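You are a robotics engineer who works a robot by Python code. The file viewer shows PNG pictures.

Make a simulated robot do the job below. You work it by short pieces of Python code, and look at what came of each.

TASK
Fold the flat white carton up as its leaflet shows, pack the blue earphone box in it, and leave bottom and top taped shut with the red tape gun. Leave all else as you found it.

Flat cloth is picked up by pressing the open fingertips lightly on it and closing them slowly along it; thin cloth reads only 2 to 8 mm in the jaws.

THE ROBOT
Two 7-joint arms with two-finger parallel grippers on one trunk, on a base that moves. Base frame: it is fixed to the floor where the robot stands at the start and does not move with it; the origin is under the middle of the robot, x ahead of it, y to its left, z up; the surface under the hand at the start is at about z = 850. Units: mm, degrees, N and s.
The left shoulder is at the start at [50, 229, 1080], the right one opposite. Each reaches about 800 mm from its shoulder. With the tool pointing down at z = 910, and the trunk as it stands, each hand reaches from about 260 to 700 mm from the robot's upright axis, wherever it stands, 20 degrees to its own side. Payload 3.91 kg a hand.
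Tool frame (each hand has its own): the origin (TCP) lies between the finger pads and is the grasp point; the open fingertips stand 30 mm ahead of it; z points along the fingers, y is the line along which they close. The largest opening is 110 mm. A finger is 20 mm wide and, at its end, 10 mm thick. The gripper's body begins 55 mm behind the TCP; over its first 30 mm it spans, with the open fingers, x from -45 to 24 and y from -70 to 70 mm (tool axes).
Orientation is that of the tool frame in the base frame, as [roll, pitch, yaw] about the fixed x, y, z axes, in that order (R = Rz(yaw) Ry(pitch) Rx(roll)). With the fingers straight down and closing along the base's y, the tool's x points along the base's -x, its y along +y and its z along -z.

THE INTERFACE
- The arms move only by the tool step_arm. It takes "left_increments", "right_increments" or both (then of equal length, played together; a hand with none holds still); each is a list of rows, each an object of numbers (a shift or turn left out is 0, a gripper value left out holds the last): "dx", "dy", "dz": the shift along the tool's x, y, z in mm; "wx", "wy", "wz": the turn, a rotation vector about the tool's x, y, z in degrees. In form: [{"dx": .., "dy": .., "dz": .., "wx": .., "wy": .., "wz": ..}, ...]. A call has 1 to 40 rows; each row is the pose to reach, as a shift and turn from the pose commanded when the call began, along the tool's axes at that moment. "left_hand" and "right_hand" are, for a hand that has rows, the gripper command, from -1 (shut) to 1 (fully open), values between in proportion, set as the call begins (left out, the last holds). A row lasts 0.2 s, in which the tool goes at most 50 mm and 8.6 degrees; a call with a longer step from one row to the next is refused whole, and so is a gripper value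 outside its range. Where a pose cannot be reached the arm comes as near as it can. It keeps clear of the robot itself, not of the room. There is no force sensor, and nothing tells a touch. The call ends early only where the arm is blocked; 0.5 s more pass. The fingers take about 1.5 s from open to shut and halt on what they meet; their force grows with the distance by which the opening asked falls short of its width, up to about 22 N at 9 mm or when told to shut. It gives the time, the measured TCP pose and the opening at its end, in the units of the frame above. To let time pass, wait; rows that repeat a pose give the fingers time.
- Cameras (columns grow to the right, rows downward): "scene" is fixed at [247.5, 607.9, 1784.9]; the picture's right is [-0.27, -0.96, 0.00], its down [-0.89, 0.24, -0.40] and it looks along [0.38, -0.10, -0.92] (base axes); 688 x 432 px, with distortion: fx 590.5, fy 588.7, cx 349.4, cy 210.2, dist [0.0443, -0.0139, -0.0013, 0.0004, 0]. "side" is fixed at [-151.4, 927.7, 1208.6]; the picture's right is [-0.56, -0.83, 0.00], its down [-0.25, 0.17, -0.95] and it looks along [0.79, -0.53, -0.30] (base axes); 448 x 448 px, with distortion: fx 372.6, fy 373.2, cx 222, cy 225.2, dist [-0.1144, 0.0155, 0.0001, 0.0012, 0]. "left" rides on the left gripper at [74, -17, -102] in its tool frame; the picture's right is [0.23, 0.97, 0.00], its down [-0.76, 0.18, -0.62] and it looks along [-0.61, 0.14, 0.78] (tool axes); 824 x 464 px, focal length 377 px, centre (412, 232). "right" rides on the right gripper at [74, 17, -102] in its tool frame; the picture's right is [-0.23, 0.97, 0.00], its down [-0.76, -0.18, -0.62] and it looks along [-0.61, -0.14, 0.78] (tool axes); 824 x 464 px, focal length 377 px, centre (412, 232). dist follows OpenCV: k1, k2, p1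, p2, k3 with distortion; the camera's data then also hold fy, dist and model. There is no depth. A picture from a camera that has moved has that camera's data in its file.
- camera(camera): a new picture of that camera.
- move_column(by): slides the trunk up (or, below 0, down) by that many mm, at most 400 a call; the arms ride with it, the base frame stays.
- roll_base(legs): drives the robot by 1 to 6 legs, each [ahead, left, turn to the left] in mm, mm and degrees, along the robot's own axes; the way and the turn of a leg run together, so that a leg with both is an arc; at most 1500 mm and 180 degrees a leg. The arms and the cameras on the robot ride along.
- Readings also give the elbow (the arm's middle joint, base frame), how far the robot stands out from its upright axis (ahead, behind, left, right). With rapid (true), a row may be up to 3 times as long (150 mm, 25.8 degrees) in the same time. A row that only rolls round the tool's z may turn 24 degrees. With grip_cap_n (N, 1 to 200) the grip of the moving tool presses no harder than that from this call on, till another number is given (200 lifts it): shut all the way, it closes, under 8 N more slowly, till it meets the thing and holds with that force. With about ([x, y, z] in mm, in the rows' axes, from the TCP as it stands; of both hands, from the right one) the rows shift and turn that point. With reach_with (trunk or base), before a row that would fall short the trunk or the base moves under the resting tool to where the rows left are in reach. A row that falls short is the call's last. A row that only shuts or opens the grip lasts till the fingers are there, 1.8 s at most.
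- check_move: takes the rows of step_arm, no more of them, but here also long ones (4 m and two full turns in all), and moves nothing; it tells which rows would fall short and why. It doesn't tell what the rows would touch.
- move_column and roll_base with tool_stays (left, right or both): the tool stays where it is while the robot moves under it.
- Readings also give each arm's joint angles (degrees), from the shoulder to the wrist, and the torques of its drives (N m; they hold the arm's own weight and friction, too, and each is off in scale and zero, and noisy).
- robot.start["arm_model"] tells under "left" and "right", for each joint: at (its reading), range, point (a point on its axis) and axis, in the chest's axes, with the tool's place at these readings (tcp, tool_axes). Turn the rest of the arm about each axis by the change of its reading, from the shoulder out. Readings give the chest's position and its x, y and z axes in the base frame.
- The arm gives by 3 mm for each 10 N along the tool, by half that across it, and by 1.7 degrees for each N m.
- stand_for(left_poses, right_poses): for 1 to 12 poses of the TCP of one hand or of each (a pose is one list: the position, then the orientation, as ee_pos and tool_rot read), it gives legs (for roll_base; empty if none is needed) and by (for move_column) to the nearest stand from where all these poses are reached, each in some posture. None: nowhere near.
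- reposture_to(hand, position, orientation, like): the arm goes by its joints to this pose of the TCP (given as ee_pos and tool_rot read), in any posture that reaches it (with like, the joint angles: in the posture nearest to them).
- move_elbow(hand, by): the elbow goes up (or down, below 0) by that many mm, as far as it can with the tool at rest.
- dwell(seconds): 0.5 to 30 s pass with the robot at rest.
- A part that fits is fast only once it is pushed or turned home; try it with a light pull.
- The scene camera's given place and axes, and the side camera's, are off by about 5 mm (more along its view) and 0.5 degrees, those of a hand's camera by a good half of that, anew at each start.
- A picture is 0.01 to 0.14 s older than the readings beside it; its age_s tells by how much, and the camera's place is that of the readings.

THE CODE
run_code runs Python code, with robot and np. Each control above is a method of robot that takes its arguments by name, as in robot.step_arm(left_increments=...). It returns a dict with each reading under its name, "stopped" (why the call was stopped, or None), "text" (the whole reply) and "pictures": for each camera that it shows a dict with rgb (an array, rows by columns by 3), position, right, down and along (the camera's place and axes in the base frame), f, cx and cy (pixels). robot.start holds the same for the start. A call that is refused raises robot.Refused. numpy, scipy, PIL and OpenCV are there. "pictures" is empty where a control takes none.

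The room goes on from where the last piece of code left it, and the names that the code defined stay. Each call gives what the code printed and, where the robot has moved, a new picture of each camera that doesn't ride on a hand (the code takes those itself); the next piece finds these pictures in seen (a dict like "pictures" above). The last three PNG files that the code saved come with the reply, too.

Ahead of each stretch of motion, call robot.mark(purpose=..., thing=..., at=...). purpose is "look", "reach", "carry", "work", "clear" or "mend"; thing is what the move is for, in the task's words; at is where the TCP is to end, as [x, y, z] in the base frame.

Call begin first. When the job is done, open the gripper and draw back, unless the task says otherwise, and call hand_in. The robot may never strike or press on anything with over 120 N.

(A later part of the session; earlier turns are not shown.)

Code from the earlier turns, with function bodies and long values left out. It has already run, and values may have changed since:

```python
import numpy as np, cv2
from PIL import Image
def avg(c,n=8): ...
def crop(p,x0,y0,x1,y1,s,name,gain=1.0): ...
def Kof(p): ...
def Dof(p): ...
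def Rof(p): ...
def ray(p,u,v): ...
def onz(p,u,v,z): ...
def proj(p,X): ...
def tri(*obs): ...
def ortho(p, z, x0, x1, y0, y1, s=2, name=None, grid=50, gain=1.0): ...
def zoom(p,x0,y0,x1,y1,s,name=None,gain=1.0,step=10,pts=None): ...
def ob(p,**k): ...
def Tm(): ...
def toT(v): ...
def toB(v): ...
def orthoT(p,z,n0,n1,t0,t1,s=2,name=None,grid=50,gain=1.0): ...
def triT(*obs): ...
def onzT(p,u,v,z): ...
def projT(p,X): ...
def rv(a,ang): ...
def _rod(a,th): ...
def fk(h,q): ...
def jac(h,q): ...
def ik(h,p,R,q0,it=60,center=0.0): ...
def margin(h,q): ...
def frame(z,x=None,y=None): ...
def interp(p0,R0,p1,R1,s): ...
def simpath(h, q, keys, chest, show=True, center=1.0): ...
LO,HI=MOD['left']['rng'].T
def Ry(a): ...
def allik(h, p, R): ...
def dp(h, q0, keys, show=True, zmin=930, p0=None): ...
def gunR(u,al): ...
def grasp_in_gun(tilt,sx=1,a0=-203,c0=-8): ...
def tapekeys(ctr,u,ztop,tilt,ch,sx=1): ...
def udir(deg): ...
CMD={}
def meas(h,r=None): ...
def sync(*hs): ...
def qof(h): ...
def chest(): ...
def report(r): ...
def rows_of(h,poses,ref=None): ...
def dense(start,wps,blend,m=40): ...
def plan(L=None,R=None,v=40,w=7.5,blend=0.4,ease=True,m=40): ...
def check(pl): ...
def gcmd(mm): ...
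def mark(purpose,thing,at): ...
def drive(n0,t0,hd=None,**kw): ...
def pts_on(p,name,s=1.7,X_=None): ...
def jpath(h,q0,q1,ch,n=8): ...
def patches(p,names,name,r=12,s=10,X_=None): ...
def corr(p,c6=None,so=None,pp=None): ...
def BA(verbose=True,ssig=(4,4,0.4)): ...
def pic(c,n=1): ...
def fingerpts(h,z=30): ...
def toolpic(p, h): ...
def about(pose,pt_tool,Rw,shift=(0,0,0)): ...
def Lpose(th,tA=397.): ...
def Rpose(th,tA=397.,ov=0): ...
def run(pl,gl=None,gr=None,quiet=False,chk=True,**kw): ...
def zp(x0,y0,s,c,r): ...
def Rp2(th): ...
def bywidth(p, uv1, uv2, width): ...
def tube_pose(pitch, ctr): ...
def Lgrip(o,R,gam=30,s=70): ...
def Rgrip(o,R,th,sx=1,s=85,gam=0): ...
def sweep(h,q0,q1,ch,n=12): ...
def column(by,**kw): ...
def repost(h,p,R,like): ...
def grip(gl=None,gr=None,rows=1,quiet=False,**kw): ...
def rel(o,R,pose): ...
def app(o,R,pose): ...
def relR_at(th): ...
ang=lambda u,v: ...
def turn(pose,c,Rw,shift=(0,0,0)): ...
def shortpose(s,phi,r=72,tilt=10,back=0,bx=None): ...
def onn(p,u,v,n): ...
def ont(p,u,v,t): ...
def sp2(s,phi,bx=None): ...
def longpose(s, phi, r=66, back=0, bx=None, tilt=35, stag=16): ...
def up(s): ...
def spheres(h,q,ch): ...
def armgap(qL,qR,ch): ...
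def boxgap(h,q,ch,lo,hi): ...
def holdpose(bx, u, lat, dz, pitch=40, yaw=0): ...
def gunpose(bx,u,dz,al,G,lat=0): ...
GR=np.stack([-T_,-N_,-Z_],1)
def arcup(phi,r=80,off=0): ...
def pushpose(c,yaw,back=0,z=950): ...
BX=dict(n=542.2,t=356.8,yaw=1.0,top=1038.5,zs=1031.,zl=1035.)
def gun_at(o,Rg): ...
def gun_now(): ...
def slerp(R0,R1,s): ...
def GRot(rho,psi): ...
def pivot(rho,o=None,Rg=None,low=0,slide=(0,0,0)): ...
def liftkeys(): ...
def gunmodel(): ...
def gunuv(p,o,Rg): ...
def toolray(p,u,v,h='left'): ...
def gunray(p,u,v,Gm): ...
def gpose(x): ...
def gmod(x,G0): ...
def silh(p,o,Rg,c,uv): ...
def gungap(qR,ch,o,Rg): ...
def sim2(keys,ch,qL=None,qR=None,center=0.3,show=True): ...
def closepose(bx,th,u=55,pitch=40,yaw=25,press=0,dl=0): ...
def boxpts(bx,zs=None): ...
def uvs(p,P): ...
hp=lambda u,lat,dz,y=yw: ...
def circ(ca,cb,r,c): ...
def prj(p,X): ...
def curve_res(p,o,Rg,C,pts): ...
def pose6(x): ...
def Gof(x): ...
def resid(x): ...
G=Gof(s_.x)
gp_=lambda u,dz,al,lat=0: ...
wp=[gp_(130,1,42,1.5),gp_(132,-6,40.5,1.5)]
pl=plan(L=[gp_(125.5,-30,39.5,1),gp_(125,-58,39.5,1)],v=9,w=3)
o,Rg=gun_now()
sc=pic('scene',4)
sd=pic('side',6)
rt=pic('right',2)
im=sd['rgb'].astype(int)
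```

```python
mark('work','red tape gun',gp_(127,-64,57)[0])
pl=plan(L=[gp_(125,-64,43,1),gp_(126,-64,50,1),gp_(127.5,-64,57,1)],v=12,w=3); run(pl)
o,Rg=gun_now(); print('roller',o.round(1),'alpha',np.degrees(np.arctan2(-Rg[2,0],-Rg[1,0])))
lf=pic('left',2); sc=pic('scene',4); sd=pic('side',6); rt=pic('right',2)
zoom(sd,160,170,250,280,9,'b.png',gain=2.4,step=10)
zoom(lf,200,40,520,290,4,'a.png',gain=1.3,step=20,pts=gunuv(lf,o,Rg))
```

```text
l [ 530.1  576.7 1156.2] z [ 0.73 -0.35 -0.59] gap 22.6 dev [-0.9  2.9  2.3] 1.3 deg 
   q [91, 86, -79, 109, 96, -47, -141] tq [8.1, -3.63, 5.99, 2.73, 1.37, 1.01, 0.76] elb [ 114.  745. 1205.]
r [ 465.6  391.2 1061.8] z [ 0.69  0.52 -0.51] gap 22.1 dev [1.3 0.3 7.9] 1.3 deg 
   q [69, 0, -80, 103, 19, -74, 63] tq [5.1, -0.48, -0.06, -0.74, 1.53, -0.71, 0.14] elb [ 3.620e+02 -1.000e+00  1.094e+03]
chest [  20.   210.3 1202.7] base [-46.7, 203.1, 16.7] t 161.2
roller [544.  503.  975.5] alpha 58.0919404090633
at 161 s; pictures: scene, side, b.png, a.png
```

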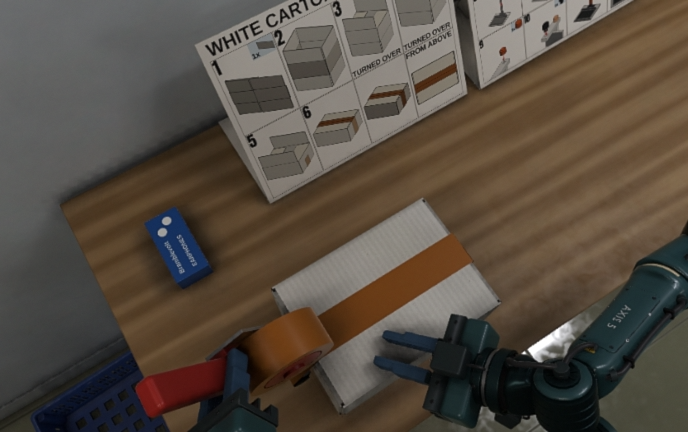

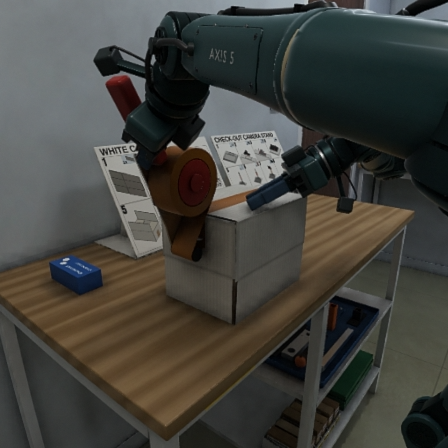

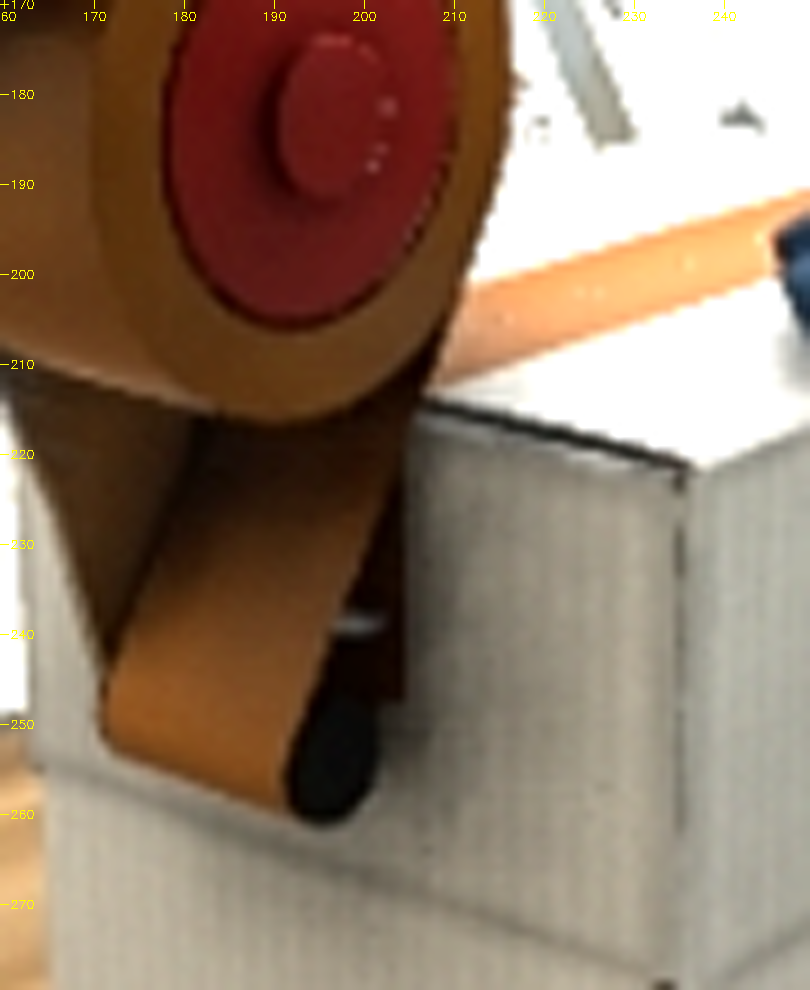

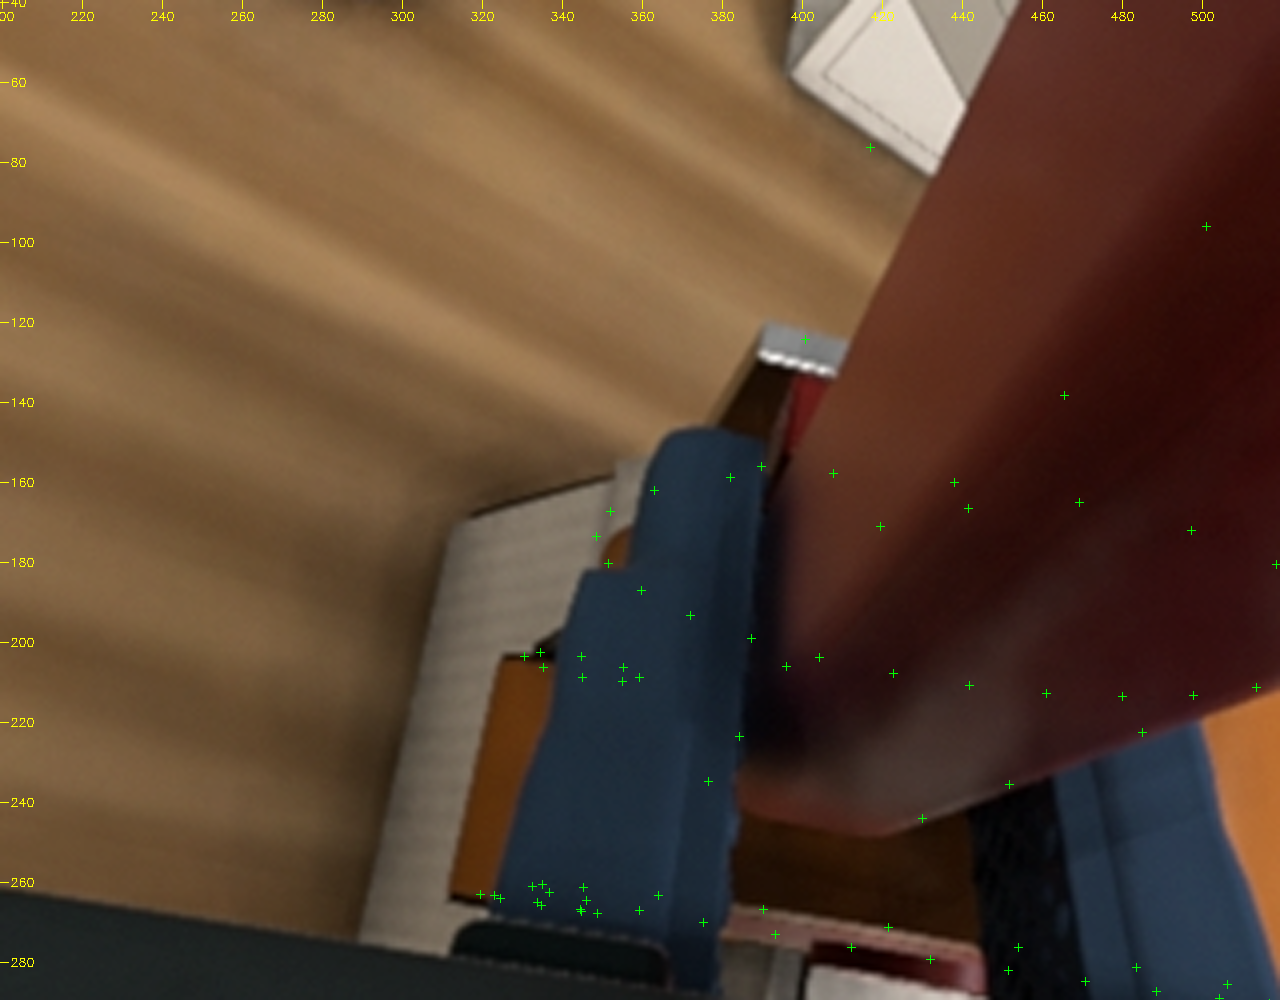

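```python
mark('clear','red tape gun',gp_(160,-45,62)[0])
pl=plan(L=[gp_(158,-50,60,1)],v=12,w=3); run(pl)
o,Rg=gun_now(); print('roller',o.round(1),'alpha',np.degrees(np.arctan2(-Rg[2,0],-Rg[1,0])))
lf=pic('left',2); sc=pic('scene',4); sd=pic('side',6); rt=pic('right',2)
zoom(sd,150,170,250,280,9,'b.png',gain=2.4,step=10)
zoom(sc,240,300,360,420,8,'c.png',gain=1.8,step=20)
zoom(lf,200,40,520,290,4,'a.png',gain=1.3,step=20,pts=gunuv(lf,o,Rg))
```

```text
l [ 528.1  594.9 1173.6] z [ 0.72 -0.34 -0.6 ] gap 21.8 dev [-2.6  0.1  1.9] 0.2 deg 
   q [92, 86, -77, 106, 99, -52, -146] tq [9.63, -0.16, 7.57, -0.27, 0.11, 1.15, 0.24] elb [ 115.  747. 1208.]
r [ 465.9  390.7 1061.7] z [ 0.69  0.52 -0.51] gap 22.1 dev [ 1.5 -0.2  7.8] 1.3 deg 
   q [69, 0, -80, 103, 19, -74, 63] tq [5.28, -0.53, 0.05, -0.9, 1.52, -0.77, 0.14] elb [ 3.620e+02 -1.000e+00  1.094e+03]
chest [  20.2  209.5 1202.7] base [-46.7, 203.1, 16.7] t 162.6
roller [539.9 526.6 990.6] alpha 59.84544088430032
at 163 s; pictures: scene, side, b.png, c.png, a.png
```

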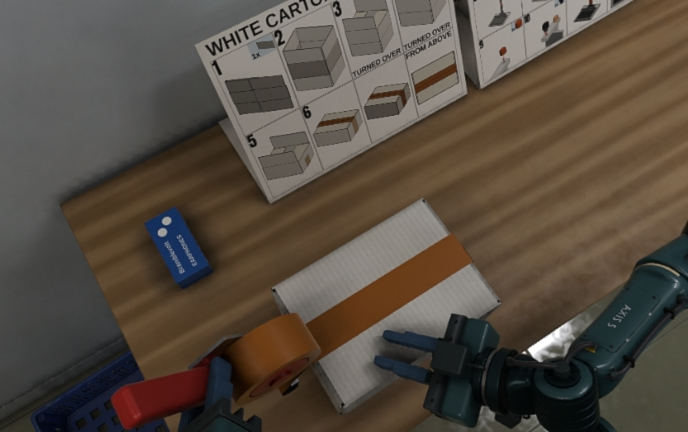

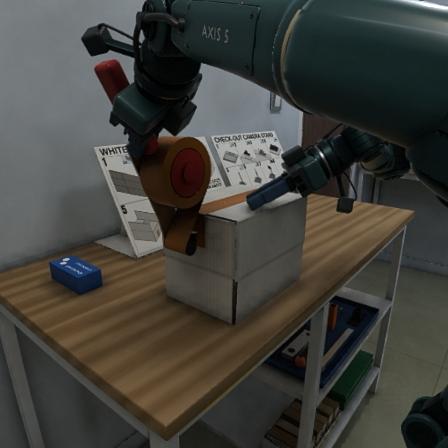

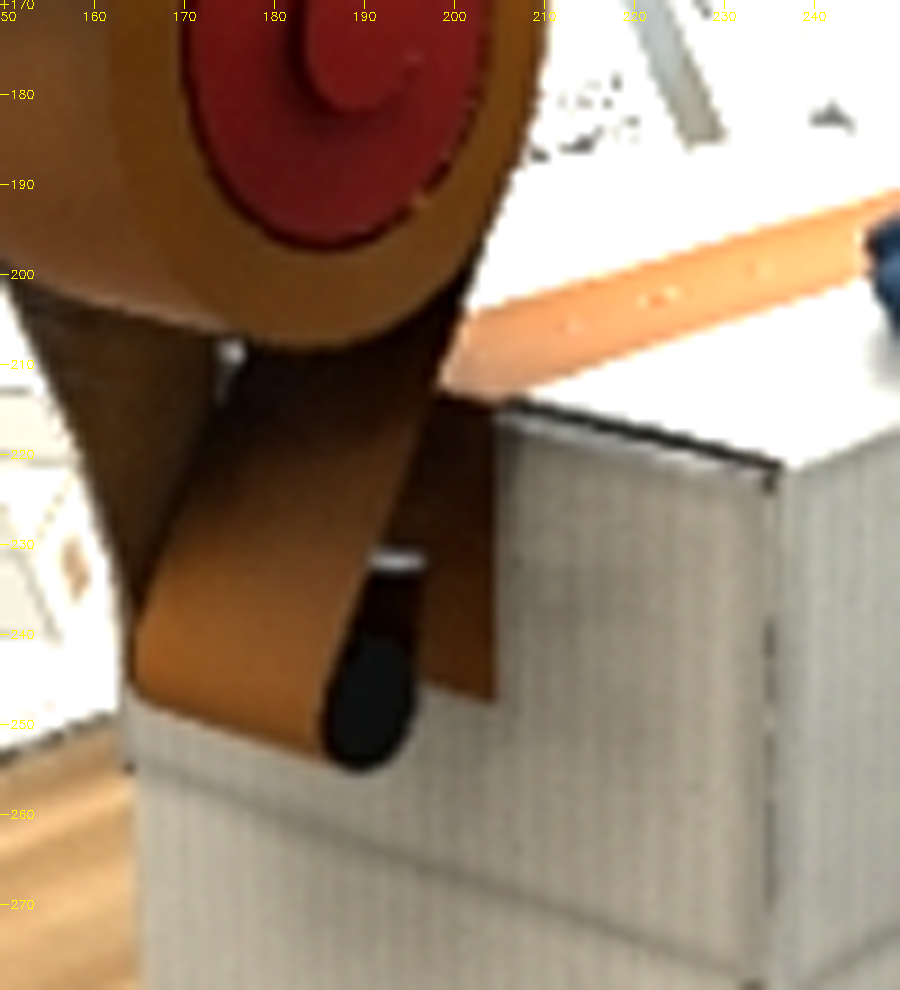

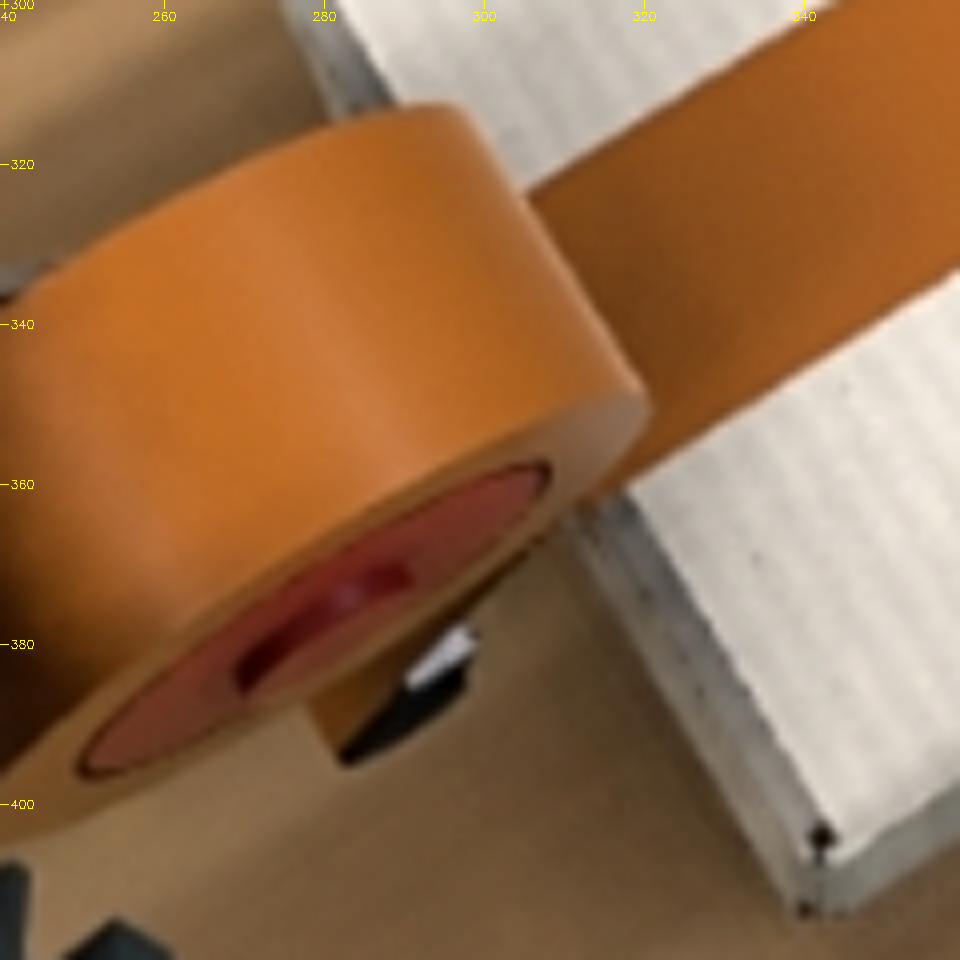

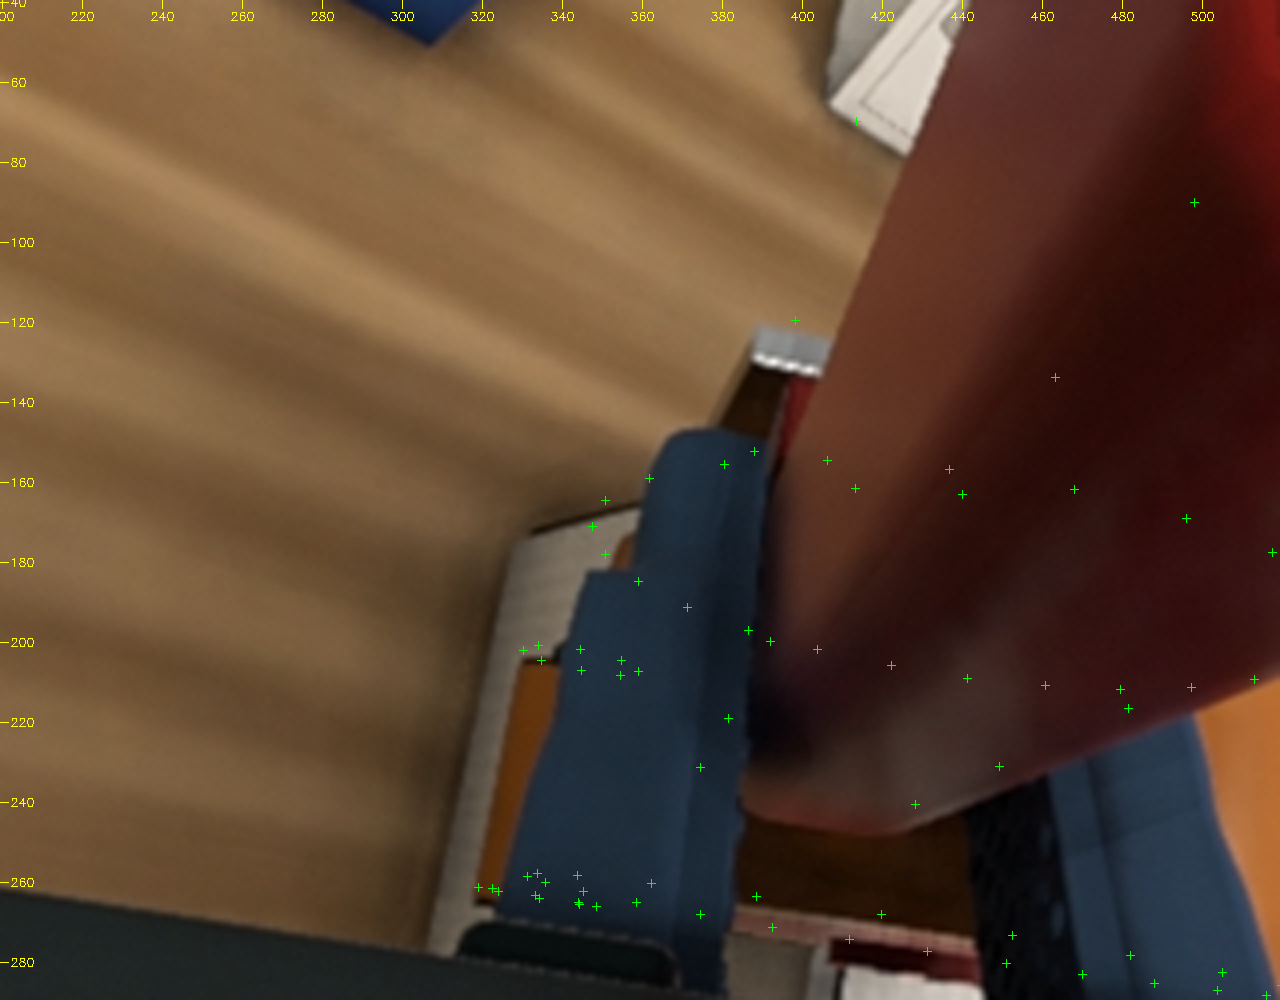

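```python
print('tail end',ont(sd,204.5,247.3,483.5),'top',ont(sd,204.5,214,483.5))
print(onzT(sc,421.5,198.5,1036),onzT(sc,499,301,1036),onzT(sc,274.5,290,1036))
BX.update(t=361.0)
c2=chest()
keysC=[('a',gp_(165,10,68),hp(35,-66,22)),('b',gp_(140,48,80),hp(-70,-72,40,33)),('c',gp_(80,50,88),holdpose(BX,-200,-82,35,34,29)),('d',gp_(20,50,90),holdpose(BX,-360,-80,20,40,22))]
qL_,qR_,_=sim2(keysC,c2,center=1.0)
GT=np.array([636,-314,877.]); GRT=GR.copy()
ch=np.array([71,-116,1203.]); sh=ch-c2
def downkeys(o,Rg):
    K=[('u3',o+np.array((-75,175,110.)),GRot(90,-55)),('u2',o+np.array((-68,165,60.)),GRot(84,-25)),('u1',o+np.array((-45,125,22.)),GRot(67,-4))]
    for rho,s_ in ((48,(-18,76,0)),(30,(-6,35,0)),(15,(0,10,0)),(0,(0,0,0))): K.append(('piv%d'%rho,)+pivot(rho,o,Rg,slide=s_))
    return K
keys=[('st',keysC[-1][1][0]+sh,keysC[-1][1][1],ch)]+[(k[0],*gun_at(k[1],k[2]),ch) for k in downkeys(GT,GRT)]
res=dp('left',qL_,keys)
for k in keys: print(k[0],k[1].round(0), round(np.linalg.norm(k[1]-190*k[2][:,2]-ch-[50,229,0])))
```

```text
tail end [519.4 483.5 975.4] top [ 518.8  483.5 1034.7]
[ 626.6  243.1 1036. ] [ 455.2  243.  1036. ] [ 623.2  479.1 1036. ]
a       L [  97   77  -67  105   90  -69 -139] m31 e0 R [ 74   1 -80 105  25 -76  65] m23 e0 arm (195, (12, 12)) gun (85, (2, 17)) Relb [ 370   -5 1122]
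b       L [ 108   64  -71  107   81  -83 -131] m32 e0 R [ 79  19 -80 123  31 -78  69] m21 e0 arm (208, (12, 14)) gun (108, (2, 17)) Relb [ 364 -104 1148]
c       L [ 118   50  -84  108   77  -86 -120] m29 e0 R [ 79  45 -78 138  38 -72  66] m6 e0 arm (232, (12, 12)) gun (155, (2, 17)) Relb [ 299 -226 1161]
d       L [ 122   38  -90  106   78  -86 -112] m29 e0 R [ 73  76 -71 138  55 -57  48] m4 e0 arm (258, (12, 12)) gun (209, (2, 17)) Relb [ 160 -316 1182]
l st       q [ 123   38  -91  106   78  -85 -111] marg 30 jump 1 elb [ 335  290 1343] wr [ 448   21 1414]
l u3       q [ 121  -10 -105   75   83  -99  -66] marg 13 jump 10 elb [ 382   38 1353] wr [ 459 -250 1312]
l u2       q [ 112  -21 -115   47   95 -105  -57] marg 2 jump 11 elb [ 386  -13 1303] wr [ 550 -264 1276]
l u1       q [ 103  -16 -111   35  101 -102  -47] marg 4 jump 4 elb [ 408   12 1263] wr [ 623 -199 1256]
l piv48    q [ 94  -9 -99  36  97 -90 -45] marg 11 jump 6 elb [ 423   43 1221] wr [ 650 -154 1213]
l piv30    q [ 85   2 -88  45  95 -78 -48] marg 20 jump 6 elb [ 430  105 1178] wr [ 662  -86 1167]
l piv15    q [ 77   8 -82  47 100 -68 -57] marg 31 jump 11 elb [ 423  136 1134] wr [ 668  -36 1104]
l piv0     q [ 67  10 -75  41 110 -61 -74] marg 33 jump 17 elb [ 407  146 1085] wr [ 668   11 1024]
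  cost 1281
st [ 584.   23. 1281.] 400
u3 [ 571. -172. 1180.] 508
u2 [ 602. -154. 1130.] 576
u1 [ 628. -126. 1081.] 593
piv48 [ 651. -142. 1024.] 593
piv30 [ 663. -133.  983.] 578
piv15 [ 669. -129.  938.] 576
piv0 [ 669. -121.  888.] 585
at 163 s; pictures: none, as the robot has not moved
```

```python
mark('clear','white carton',keysC[-1][2][0])
pl=plan(L=[k[1] for k in keysC],R=[k[2] for k in keysC],v=40,w=6); run(pl)
sc=pic('scene',3); sd=pic('side',3); rt=pic('right',2); lf=pic('left',2)
zoom(sc,255,180,515,425,4,'a.png',gain=1.3,step=20)
zoom(sd,140,160,330,340,5,'b.png',gain=1.6,step=20)
Image.fromarray(np.clip(rt['rgb']*1.5,0,255).astype(np.uint8)).save('c.png')
```

```text
l [ 533.1  347.3 1281.7] z [ 0.72  0.01 -0.7 ] gap 21.8 dev [-0.4 -0.8  0.6] 0.2 deg 
   q [116, 38, -81, 107, 74, -91, -112] tq [13.97, -0.64, 6.39, -1.55, -0.98, 0.48, 0.07] elb [ 299.  612. 1322.]
r [ 455.3   -8.3 1087.2] z [ 0.7   0.3  -0.65] gap 22.1 dev [ 0.9 -1.7  1.8] 0.5 deg 
   q [62, 75, -59, 138, 55, -60, 45] tq [7.47, 2.14, 5.75, -0.54, -0.71, 0.5, 0.26] elb [ 160. -316. 1172.]
chest [  20.9  209.3 1206.9] base [-46.7, 203.1, 16.7] t 165.7
at 166 s; pictures: scene, side, a.png, b.png, c.png
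```

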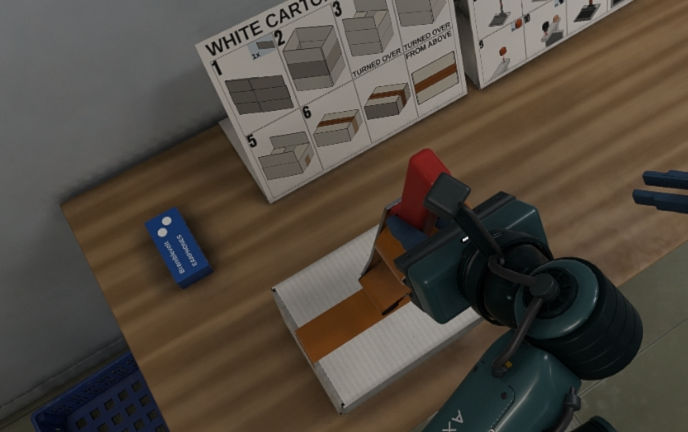

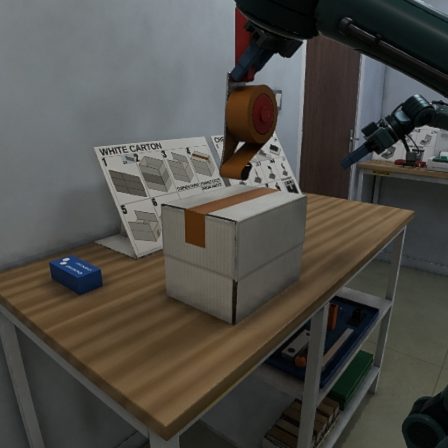

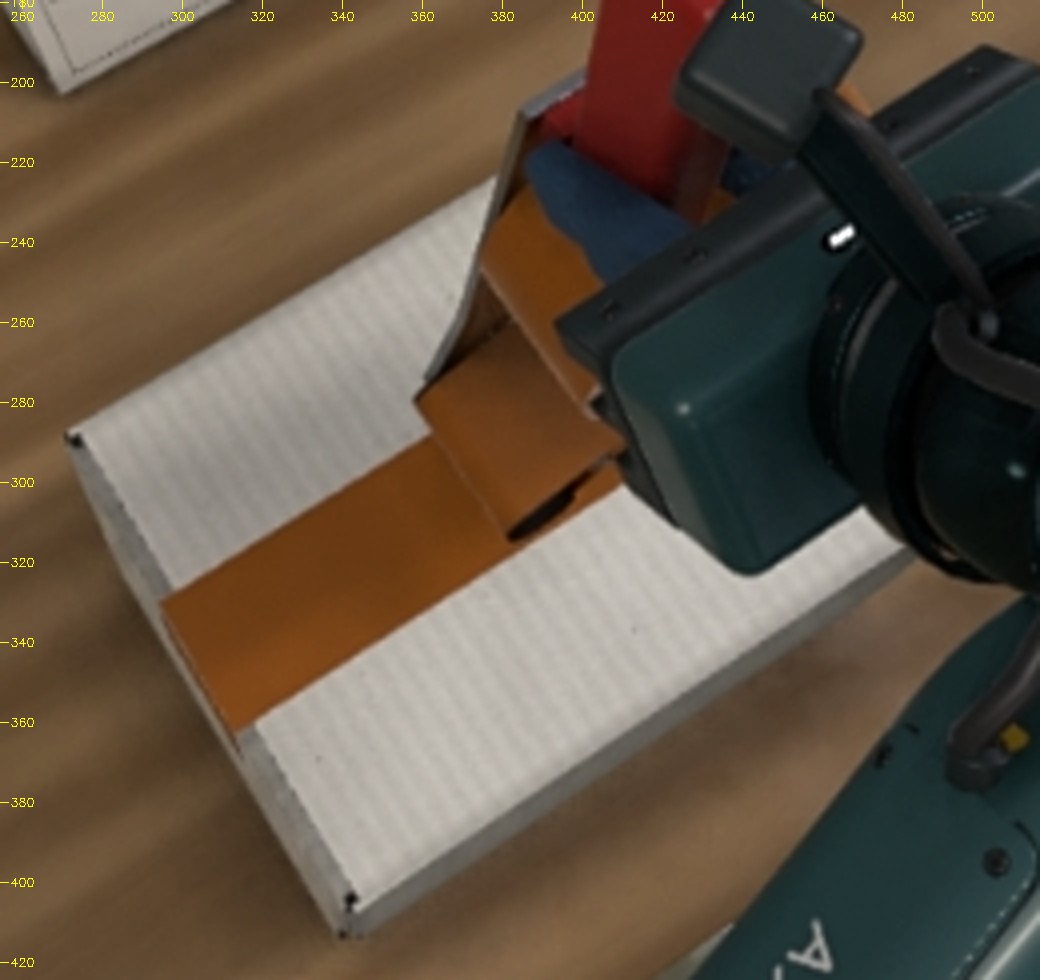

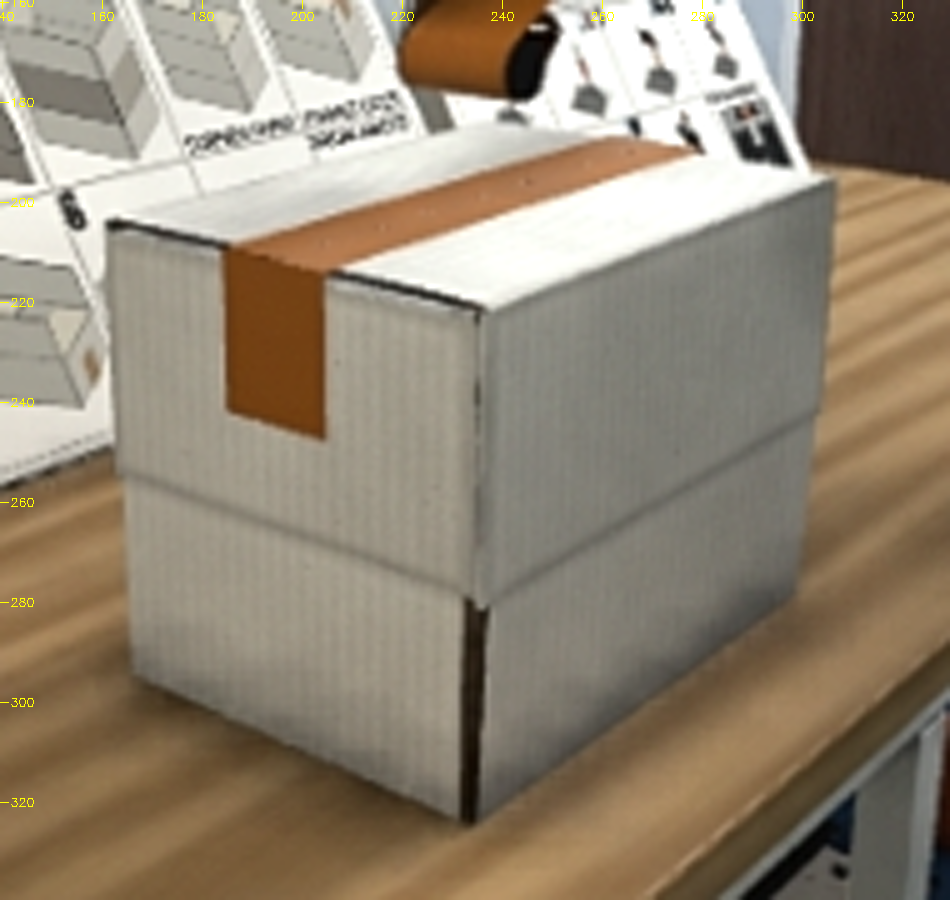

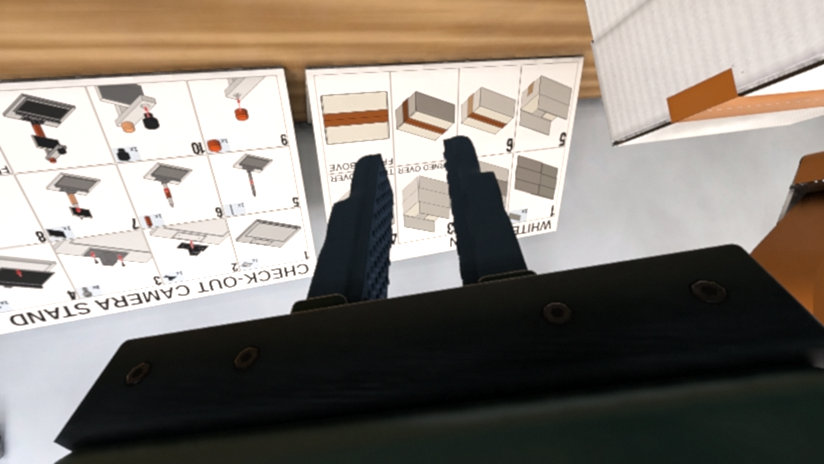

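```python
rt=pic('right',4)
zoom(rt,570,0,824,160,5,'a.png',gain=1.3,step=20)
for uv in ((667,97),(732,68),(671,123),(738,96),(614,144)): print(uv,ont(rt,*uv,239.3))
```

```text
(667, 97) [ 567.   239.3 1016.6]
(732, 68) [ 519.7  239.3 1018. ]
(671, 123) [ 568.1  239.3 1037. ]
(738, 96) [ 519.7  239.3 1036.9]
(614, 144) [ 626.1  239.3 1035.3]
at 166 s; pictures: a.png
```

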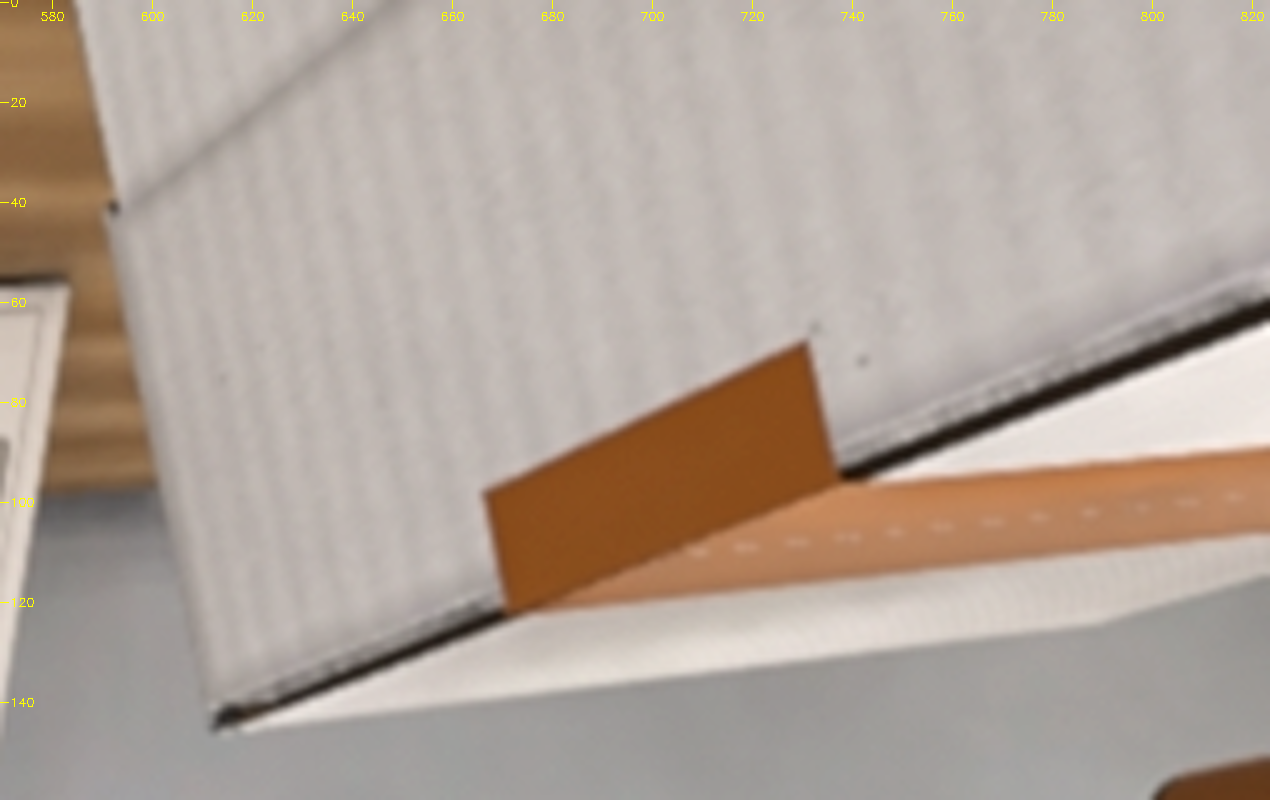

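```python
def bestm(h,p,R,ch,good=True):
    Q,E=allik(h,np.array(p)-ch,R)
    if len(Q):
        ok=(Q[:,5]<0)&(Q[:,1]<100); Q=Q[ok];E=E[ok]
    if not len(Q): return None
    m=np.minimum(Q-LO,HI-Q).min(1); i=m.argmax(); return round(m[i]),Q[i].round().astype(int).tolist(),(E[i]+ch).round().astype(int).tolist()
for n0,t0,cz in ((20,209,1205),(60,209,1205),(20,160,1205),(50,160,1205),(50,120,1205),(50,160,1270),(50,160,1130)):
    ch_=np.array([n0,t0,cz],float); print(n0,t0,cz)
    for al in (115,125,135): print('   start',al,bestm('left',*gp_(-130,-56,al),ch_))
    print('   end  ',bestm('left',*gp_(127,-56,41),ch_))
    print('   hold ',bestm('right',*hp(56,-3,0),ch_))
```

```text
20 209 1205
   start 115 (12, [106, -11, -96, 76, 59, -101, -107], [359, 359, 1285])
   start 125 (3, [95, -20, -91, 64, 44, -109, -119], [353, 312, 1232])
   start 135 None
   end   (22, [127, 2, 125, 100, -74, -91, 107], [323, 466, 1383])
   hold  (22, [82, -1, -89, 89, 30, -60, 67], [376, 8, 1160])
60 209 1205
   start 115 (12, [111, -11, -99, 84, 66, -102, -99], [392, 359, 1308])
   start 125 (3, [102, -20, -97, 73, 56, -110, -109], [389, 314, 1264])
   start 135 None
   end   (23, [10, 53, 26, 108, 90, -76, -149], [157, 692, 1033])
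   hold  (21, [81, -2, -89, 96, 27, -67, 72], [416, 8, 1157])
20 160 1205
   start 115 (20, [113, -3, -104, 87, 67, -95, -102], [355, 353, 1323])
   start 125 (11, [106, -11, -102, 78, 59, -104, -110], [360, 309, 1282])
   start 135 (4, [97, -19, -101, 67, 49, -110, -120], [355, 269, 1237])
   end   (22, [126, 10, 123, 91, -77, -93, 109], [322, 460, 1372])
   hold  (12, [82, -11, -89, 78, 31, -59, 67], [368, 9, 1164])
50 160 1205
   start 115 (19, [118, -4, -106, 93, 72, -94, -96], [374, 350, 1346])
   start 125 (11, [110, -12, -105, 84, 65, -104, -104], [383, 307, 1302])
   start 135 (3, [101, -19, -104, 73, 56, -112, -113], [382, 268, 1255])
   end   (23, [131, 12, 124, 97, -82, -91, 104], [335, 470, 1392])
   hold  (12, [82, -11, -90, 84, 29, -63, 70], [398, 7, 1162])
50 120 1205
   start 115 (24, [122, 2, -110, 101, 74, -91, -94], [367, 343, 1364])
   start 125 (16, [117, -7, -111, 92, 71, -98, -99], [376, 295, 1338])
   start 135 (8, [111, -15, -113, 84, 68, -104, -106], [378, 252, 1305])
   end   (23, [130, 18, 123, 89, -85, -92, 106], [330, 463, 1380])
   hold  (5, [82, -18, -90, 74, 30, -61, 70], [385, 8, 1166])
50 160 1270
   start 115 (18, [107, -4, -107, 94, 62, -97, -92], [396, 349, 1354])
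   start 125 (10, [102, -13, -109, 83, 59, -103, -99], [393, 301, 1325])
   start 135 (3, [90, -20, -105, 71, 46, -112, -112], [385, 267, 1264])
   end   (20, [121, 15, 127, 96, -76, -92, 97], [359, 482, 1414])
   hold  (12, [70, -11, -90, 81, 18, -61, 69], [384, 8, 1169])
50 160 1130
   start 115 (20, [129, -3, -106, 89, 82, -92, -103], [342, 351, 1321])
   start 125 (12, [121, -11, -103, 81, 74, -103, -110], [359, 309, 1281])
   start 135 (4, [113, -19, -102, 72, 65, -111, -118], [366, 270, 1237])
   end   (24, [143, 11, 123, 95, -91, -88, 113], [292, 465, 1362])
   hold  (12, [97, -11, -91, 84, 43, -62, 73], [399, 8, 1169])
at 166 s; pictures: none, as the robot has not moved
```

```python
sc=pic('scene',4)
print(onzT(sc,295,330,1038.5),onzT(sc,314,363,1038.5),onzT(sc,273,289.5,1036),onzT(sc,342,404,1036))
BX.update(n=543.0,t=361.0,yaw=0.8); c2=chest()
keysD=[('a',gp_(-30,50,93),holdpose(BX,-200,-82,35,34,29)),('b',gp_(-110,45,100),hp(-60,-72,35,33)),('c',gp_(-160,15,112),hp(25,-60,18)),('d',gp_(-152,-52,121),hp(35,-58,-12)),
 ('st',gp_(-125,-56,121),None),('up',gp_(-125,-8,119),None),('e',gp_(-112,8,104),None),('m',gp_(0,7.5,86),None),('x',gp_(112,7.5,76),None),('w',gp_(127,-8,40),None),('dn',gp_(125,-52,40),None)]
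sim2(keysD,c2,center=1.0)
pl=plan(L=[k[1] for k in keysD[:5]],R=[k[2] or keysD[3][2] for k in keysD[:5]],v=36,w=6); check(pl)
```

```text
[ 563.9  483.3 1038.5] [ 516.4  484.4 1038.5] [ 624.8  480.4 1036. ] [ 457.6  481.1 1036. ]
a       L [ 124   27  -93  102   78  -87 -106] m26 e0 R [ 70  43 -70 138  36 -76  61] m4 e0 arm (157, (12, 14)) gun (97, (2, 17)) Relb [ 297 -219 1131]
b       L [ 126    6  -97   87   79  -89 -104] m26 e0 R [ 77  17 -81 122  29 -78  69] m9 e0 arm (96, (14, 9)) gun (37, (0, 17)) Relb [ 366  -93 1144]
c       L [ 121  -15 -101   68   76  -94 -110] m8 e0 R [ 78   4 -84 106  27 -73  69] m27 e0 arm (65, (12, 3)) gun (58, (2, 11)) Relb [ 375  -19 1143]
d       L [ 110  -23 -105   63   67  -97 -110] m0 e0 R [ 74   2 -86 103  22 -71  69] m25 e0 arm (16, (9, 3)) gun (91, (2, 5)) Relb [ 369  -11 1121]
st      L [ 110  -17 -105   71   67  -98 -107] m6 e0 R [ 73   2 -85 103  22 -71  68] m25 e0 arm (23, (9, 3)) gun (107, (2, 5)) Relb [ 368  -11 1117]
up      L [ 117  -15 -103   71   72  -97 -110] m8 e0 R [ 72   2 -85 103  21 -72  67] m25 e0 arm (62, (12, 3)) gun (83, (0, 11)) Relb [ 367  -10 1114]
e       L [ 123    2 -100   87   76  -90 -102] m17 e0 R [ 72   2 -84 103  21 -72  67] m25 e0 arm (80, (14, 6)) gun (69, (0, 11)) Relb [ 366  -10 1110]
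m       L [ 118   41  -91  112   73  -81 -105] m27 e0 R [ 71   2 -83 103  21 -72  66] m25 e0 arm (90, (14, 9)) gun (27, (0, 17)) Relb [ 365  -10 1106]
x       L [ 108   67  -80  113   80  -73 -125] m30 e0 R [ 70   2 -83 103  20 -72  65] m25 e0 arm (112, (14, 14)) gun (19, (0, 17)) Relb [ 364   -9 1105]
w       L [  80   89  -70   99  125  -45 -158] m14 e0 R [ 70   2 -83 103  20 -72  65] m25 e0 arm (175, (14, 12)) gun (57, (3, 17)) Relb [ 364   -9 1105]
dn      L [  74   90  -71  100  129  -38 -165] m7 e0 R [ 70   2 -83 103  20 -72  65] m25 e0 arm (207, (17, 17)) gun (78, (3, 17)) Relb [ 364   -9 1105]
check (16 rows): every row is in reach
at 166 s; pictures: scene, side
```

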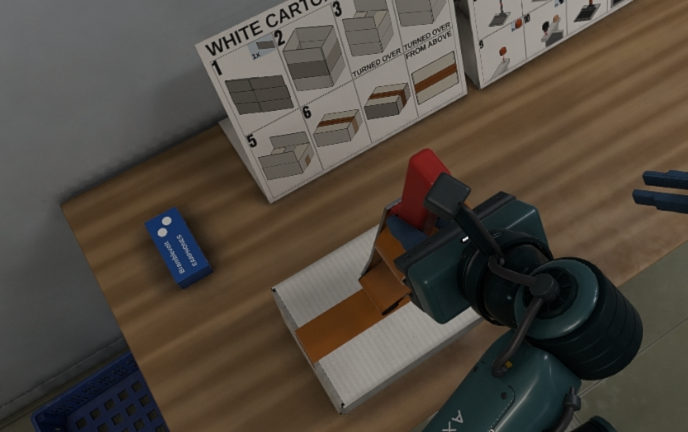

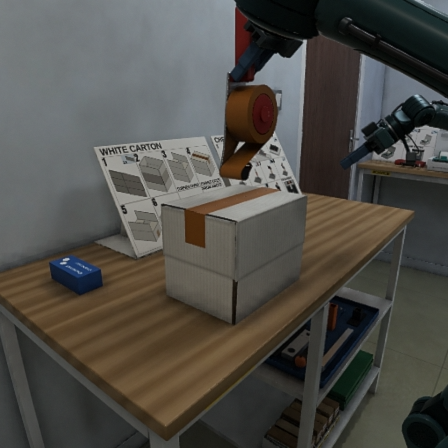

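```python
keysD=[('a',gp_(-30,50,93),holdpose(BX,-200,-82,35,34,29)),('b',gp_(-112,44,100),hp(-60,-72,35,33)),('c',gp_(-153,16,108),hp(28,-60,14)),('d',gp_(-143,-56,118),hp(35,-58,-14))]
pl=plan(L=[k[1] for k in keysD],R=[k[2] for k in keysD],v=34,w=6,blend=0.3)
for Lp in pl['left']:
    Rg=Lp[1]@G[1].T; o=Lp[0]-Rg@G[0]; print((o-[0,361,1038.5])[1:].round(0),end=' ')
mark('mend','white carton',keysD[-1][2][0]); run(pl)
o,Rg=gun_now(); print('roller',o.round(1),'alpha',np.degrees(np.arctan2(-Rg[2,0],-Rg[1,0])),armgap(qof('left'),qof('right'),chest()))
lf=pic('left',3); sc=pic('scene',3)
zoom(lf,180,60,440,290,4.5,'a.png',gain=1.3,step=20,pts=gunuv(lf,o,Rg))
zoom(sc,260,140,560,420,3.5,'b.png',gain=1.3,pts=uvs(sc,boxpts(BX)),step=20)
```

```text
[15. 50.] [ 5. 50.] [-6. 50.] [-16.  50.] [-28.  50.] [-43.  49.] [-61.  47.] [-80.  46.] [-99.  44.] [-116.   40.] [-131.   30.] [-146.   19.] [-150.   -2.] [-147.  -28.] [-144.  -47.] [-143.  -56.] l [ 535.7   96.9 1139.2] z [ 0.71  0.34 -0.62] gap 21.8 dev [-0.3 -1.7  2. ] 0.4 deg 
   q [109, -18, -102, 69, 65, -98, -108] tq [15.99, 4.03, 5.19, -1.72, -1.06, -0.32, 0.04] elb [ 348.  324. 1296.]
r [ 467.9  383.  1062.3] z [ 0.69  0.52 -0.5 ] gap 22.0 dev [-0.5 -0.1 13.4] 1.8 deg 
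   q [68, 1, -80, 104, 18, -73, 62] tq [2.37, 0.22, -2.46, -1.79, 2.45, -1.11, 0.24] elb [ 358.   -6. 1089.]
chest [  18.8  208.  1204.6] base [-46.7, 203.1, 16.7] t 169.4
roller [544.  216.  984.2] alpha 117.86472733507819 (26, (np.int64(3), np.int64(9)))
at 169 s; pictures: scene, side, a.png, b.png
```

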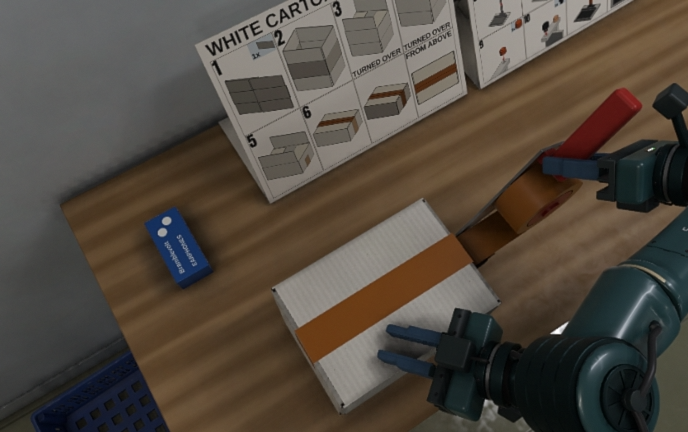

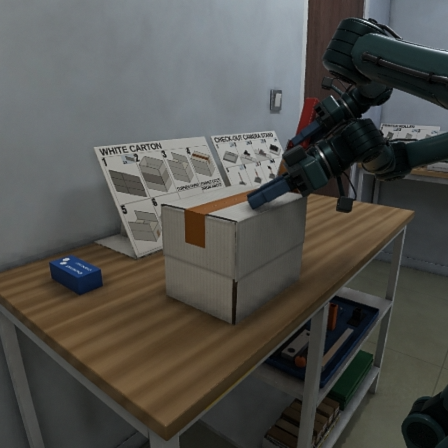

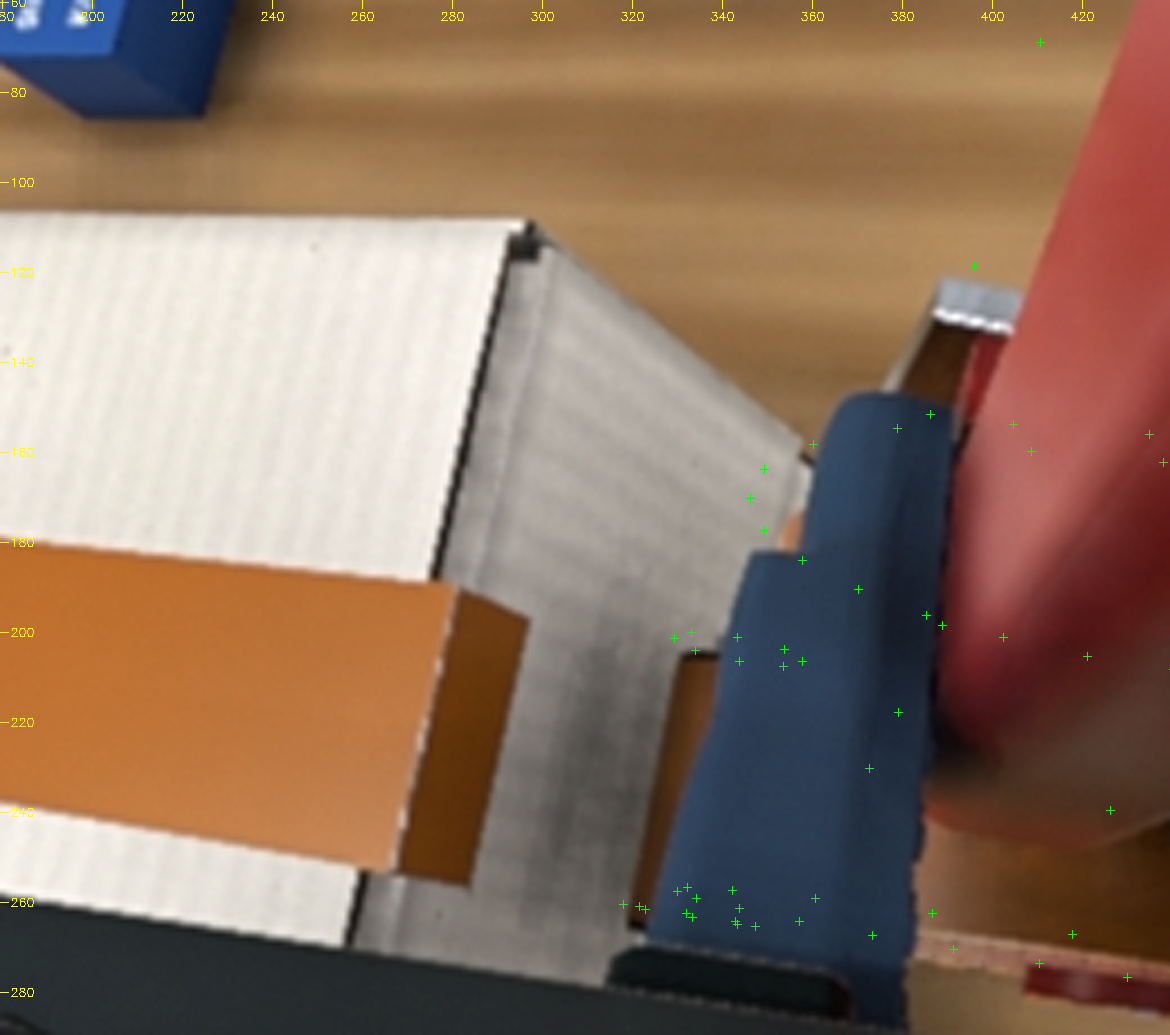

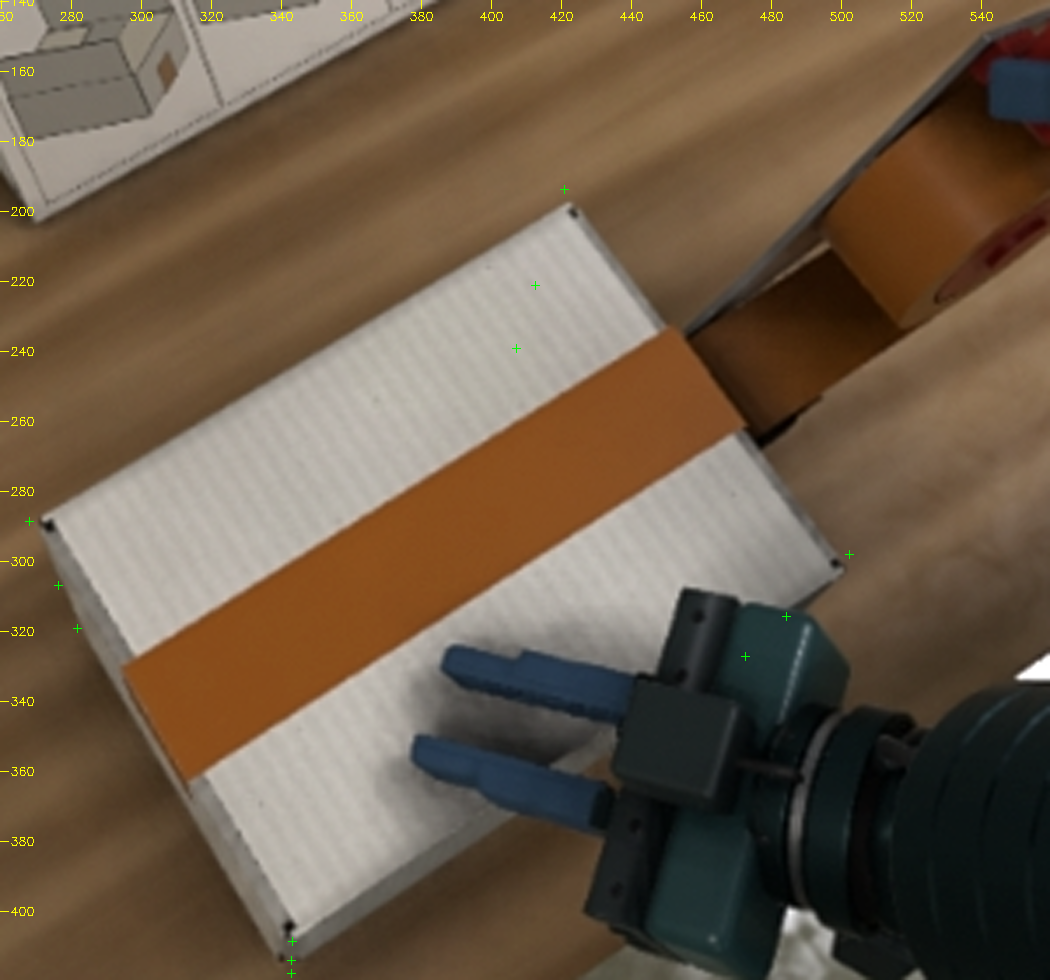

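```python
mark('work','red tape gun',gp_(-122,-54,120)[0])
pl=plan(L=[gp_(-122,-54,120,2)],v=8,w=3); pl['left']+=[gp_(-122,-52,120,2),gp_(-122,-49,120,2)]; run(pl)
o,Rg=gun_now(); print('roller',o.round(1),'alpha',np.degrees(np.arctan2(-Rg[2,0],-Rg[1,0])))
lf=pic('left',3); zoom(lf,220,150,400,290,6,'a.png',gain=1.6,step=20)
pl=plan(L=[gp_(-142,-48,118,2)],v=10,w=3); run(pl,quiet=True)
lf=pic('left',3); zoom(lf,220,150,400,290,6,'b.png',gain=1.6,step=20)
```

```text
l [ 536.6  111.4 1141.3] z [ 0.71  0.34 -0.62] gap 22.1 dev [-1.1 -2.8  1.3] 1.8 deg 
   q [109, -14, -102, 73, 64, -98, -107] tq [16.34, 4.99, 3.81, -1.78, -1.15, -1.51, -0.81] elb [ 350.  341. 1299.]
r [ 467.7  382.9 1062.2] z [ 0.69  0.52 -0.5 ] gap 22.1 dev [-0.7 -0.2 13.3] 1.8 deg 
   q [68, 1, -80, 104, 18, -73, 62] tq [3.31, 0.51, -2.1, -1.78, 2.4, -1.34, 0.21] elb [ 358.   -8. 1088.]
chest [  18.9  207.5 1204.4] base [-46.6, 203.1, 16.7] t 170.9
roller [546.2 231.5 987.1] alpha 118.23417784395622
at 173 s; pictures: scene, side, a.png, b.png
```

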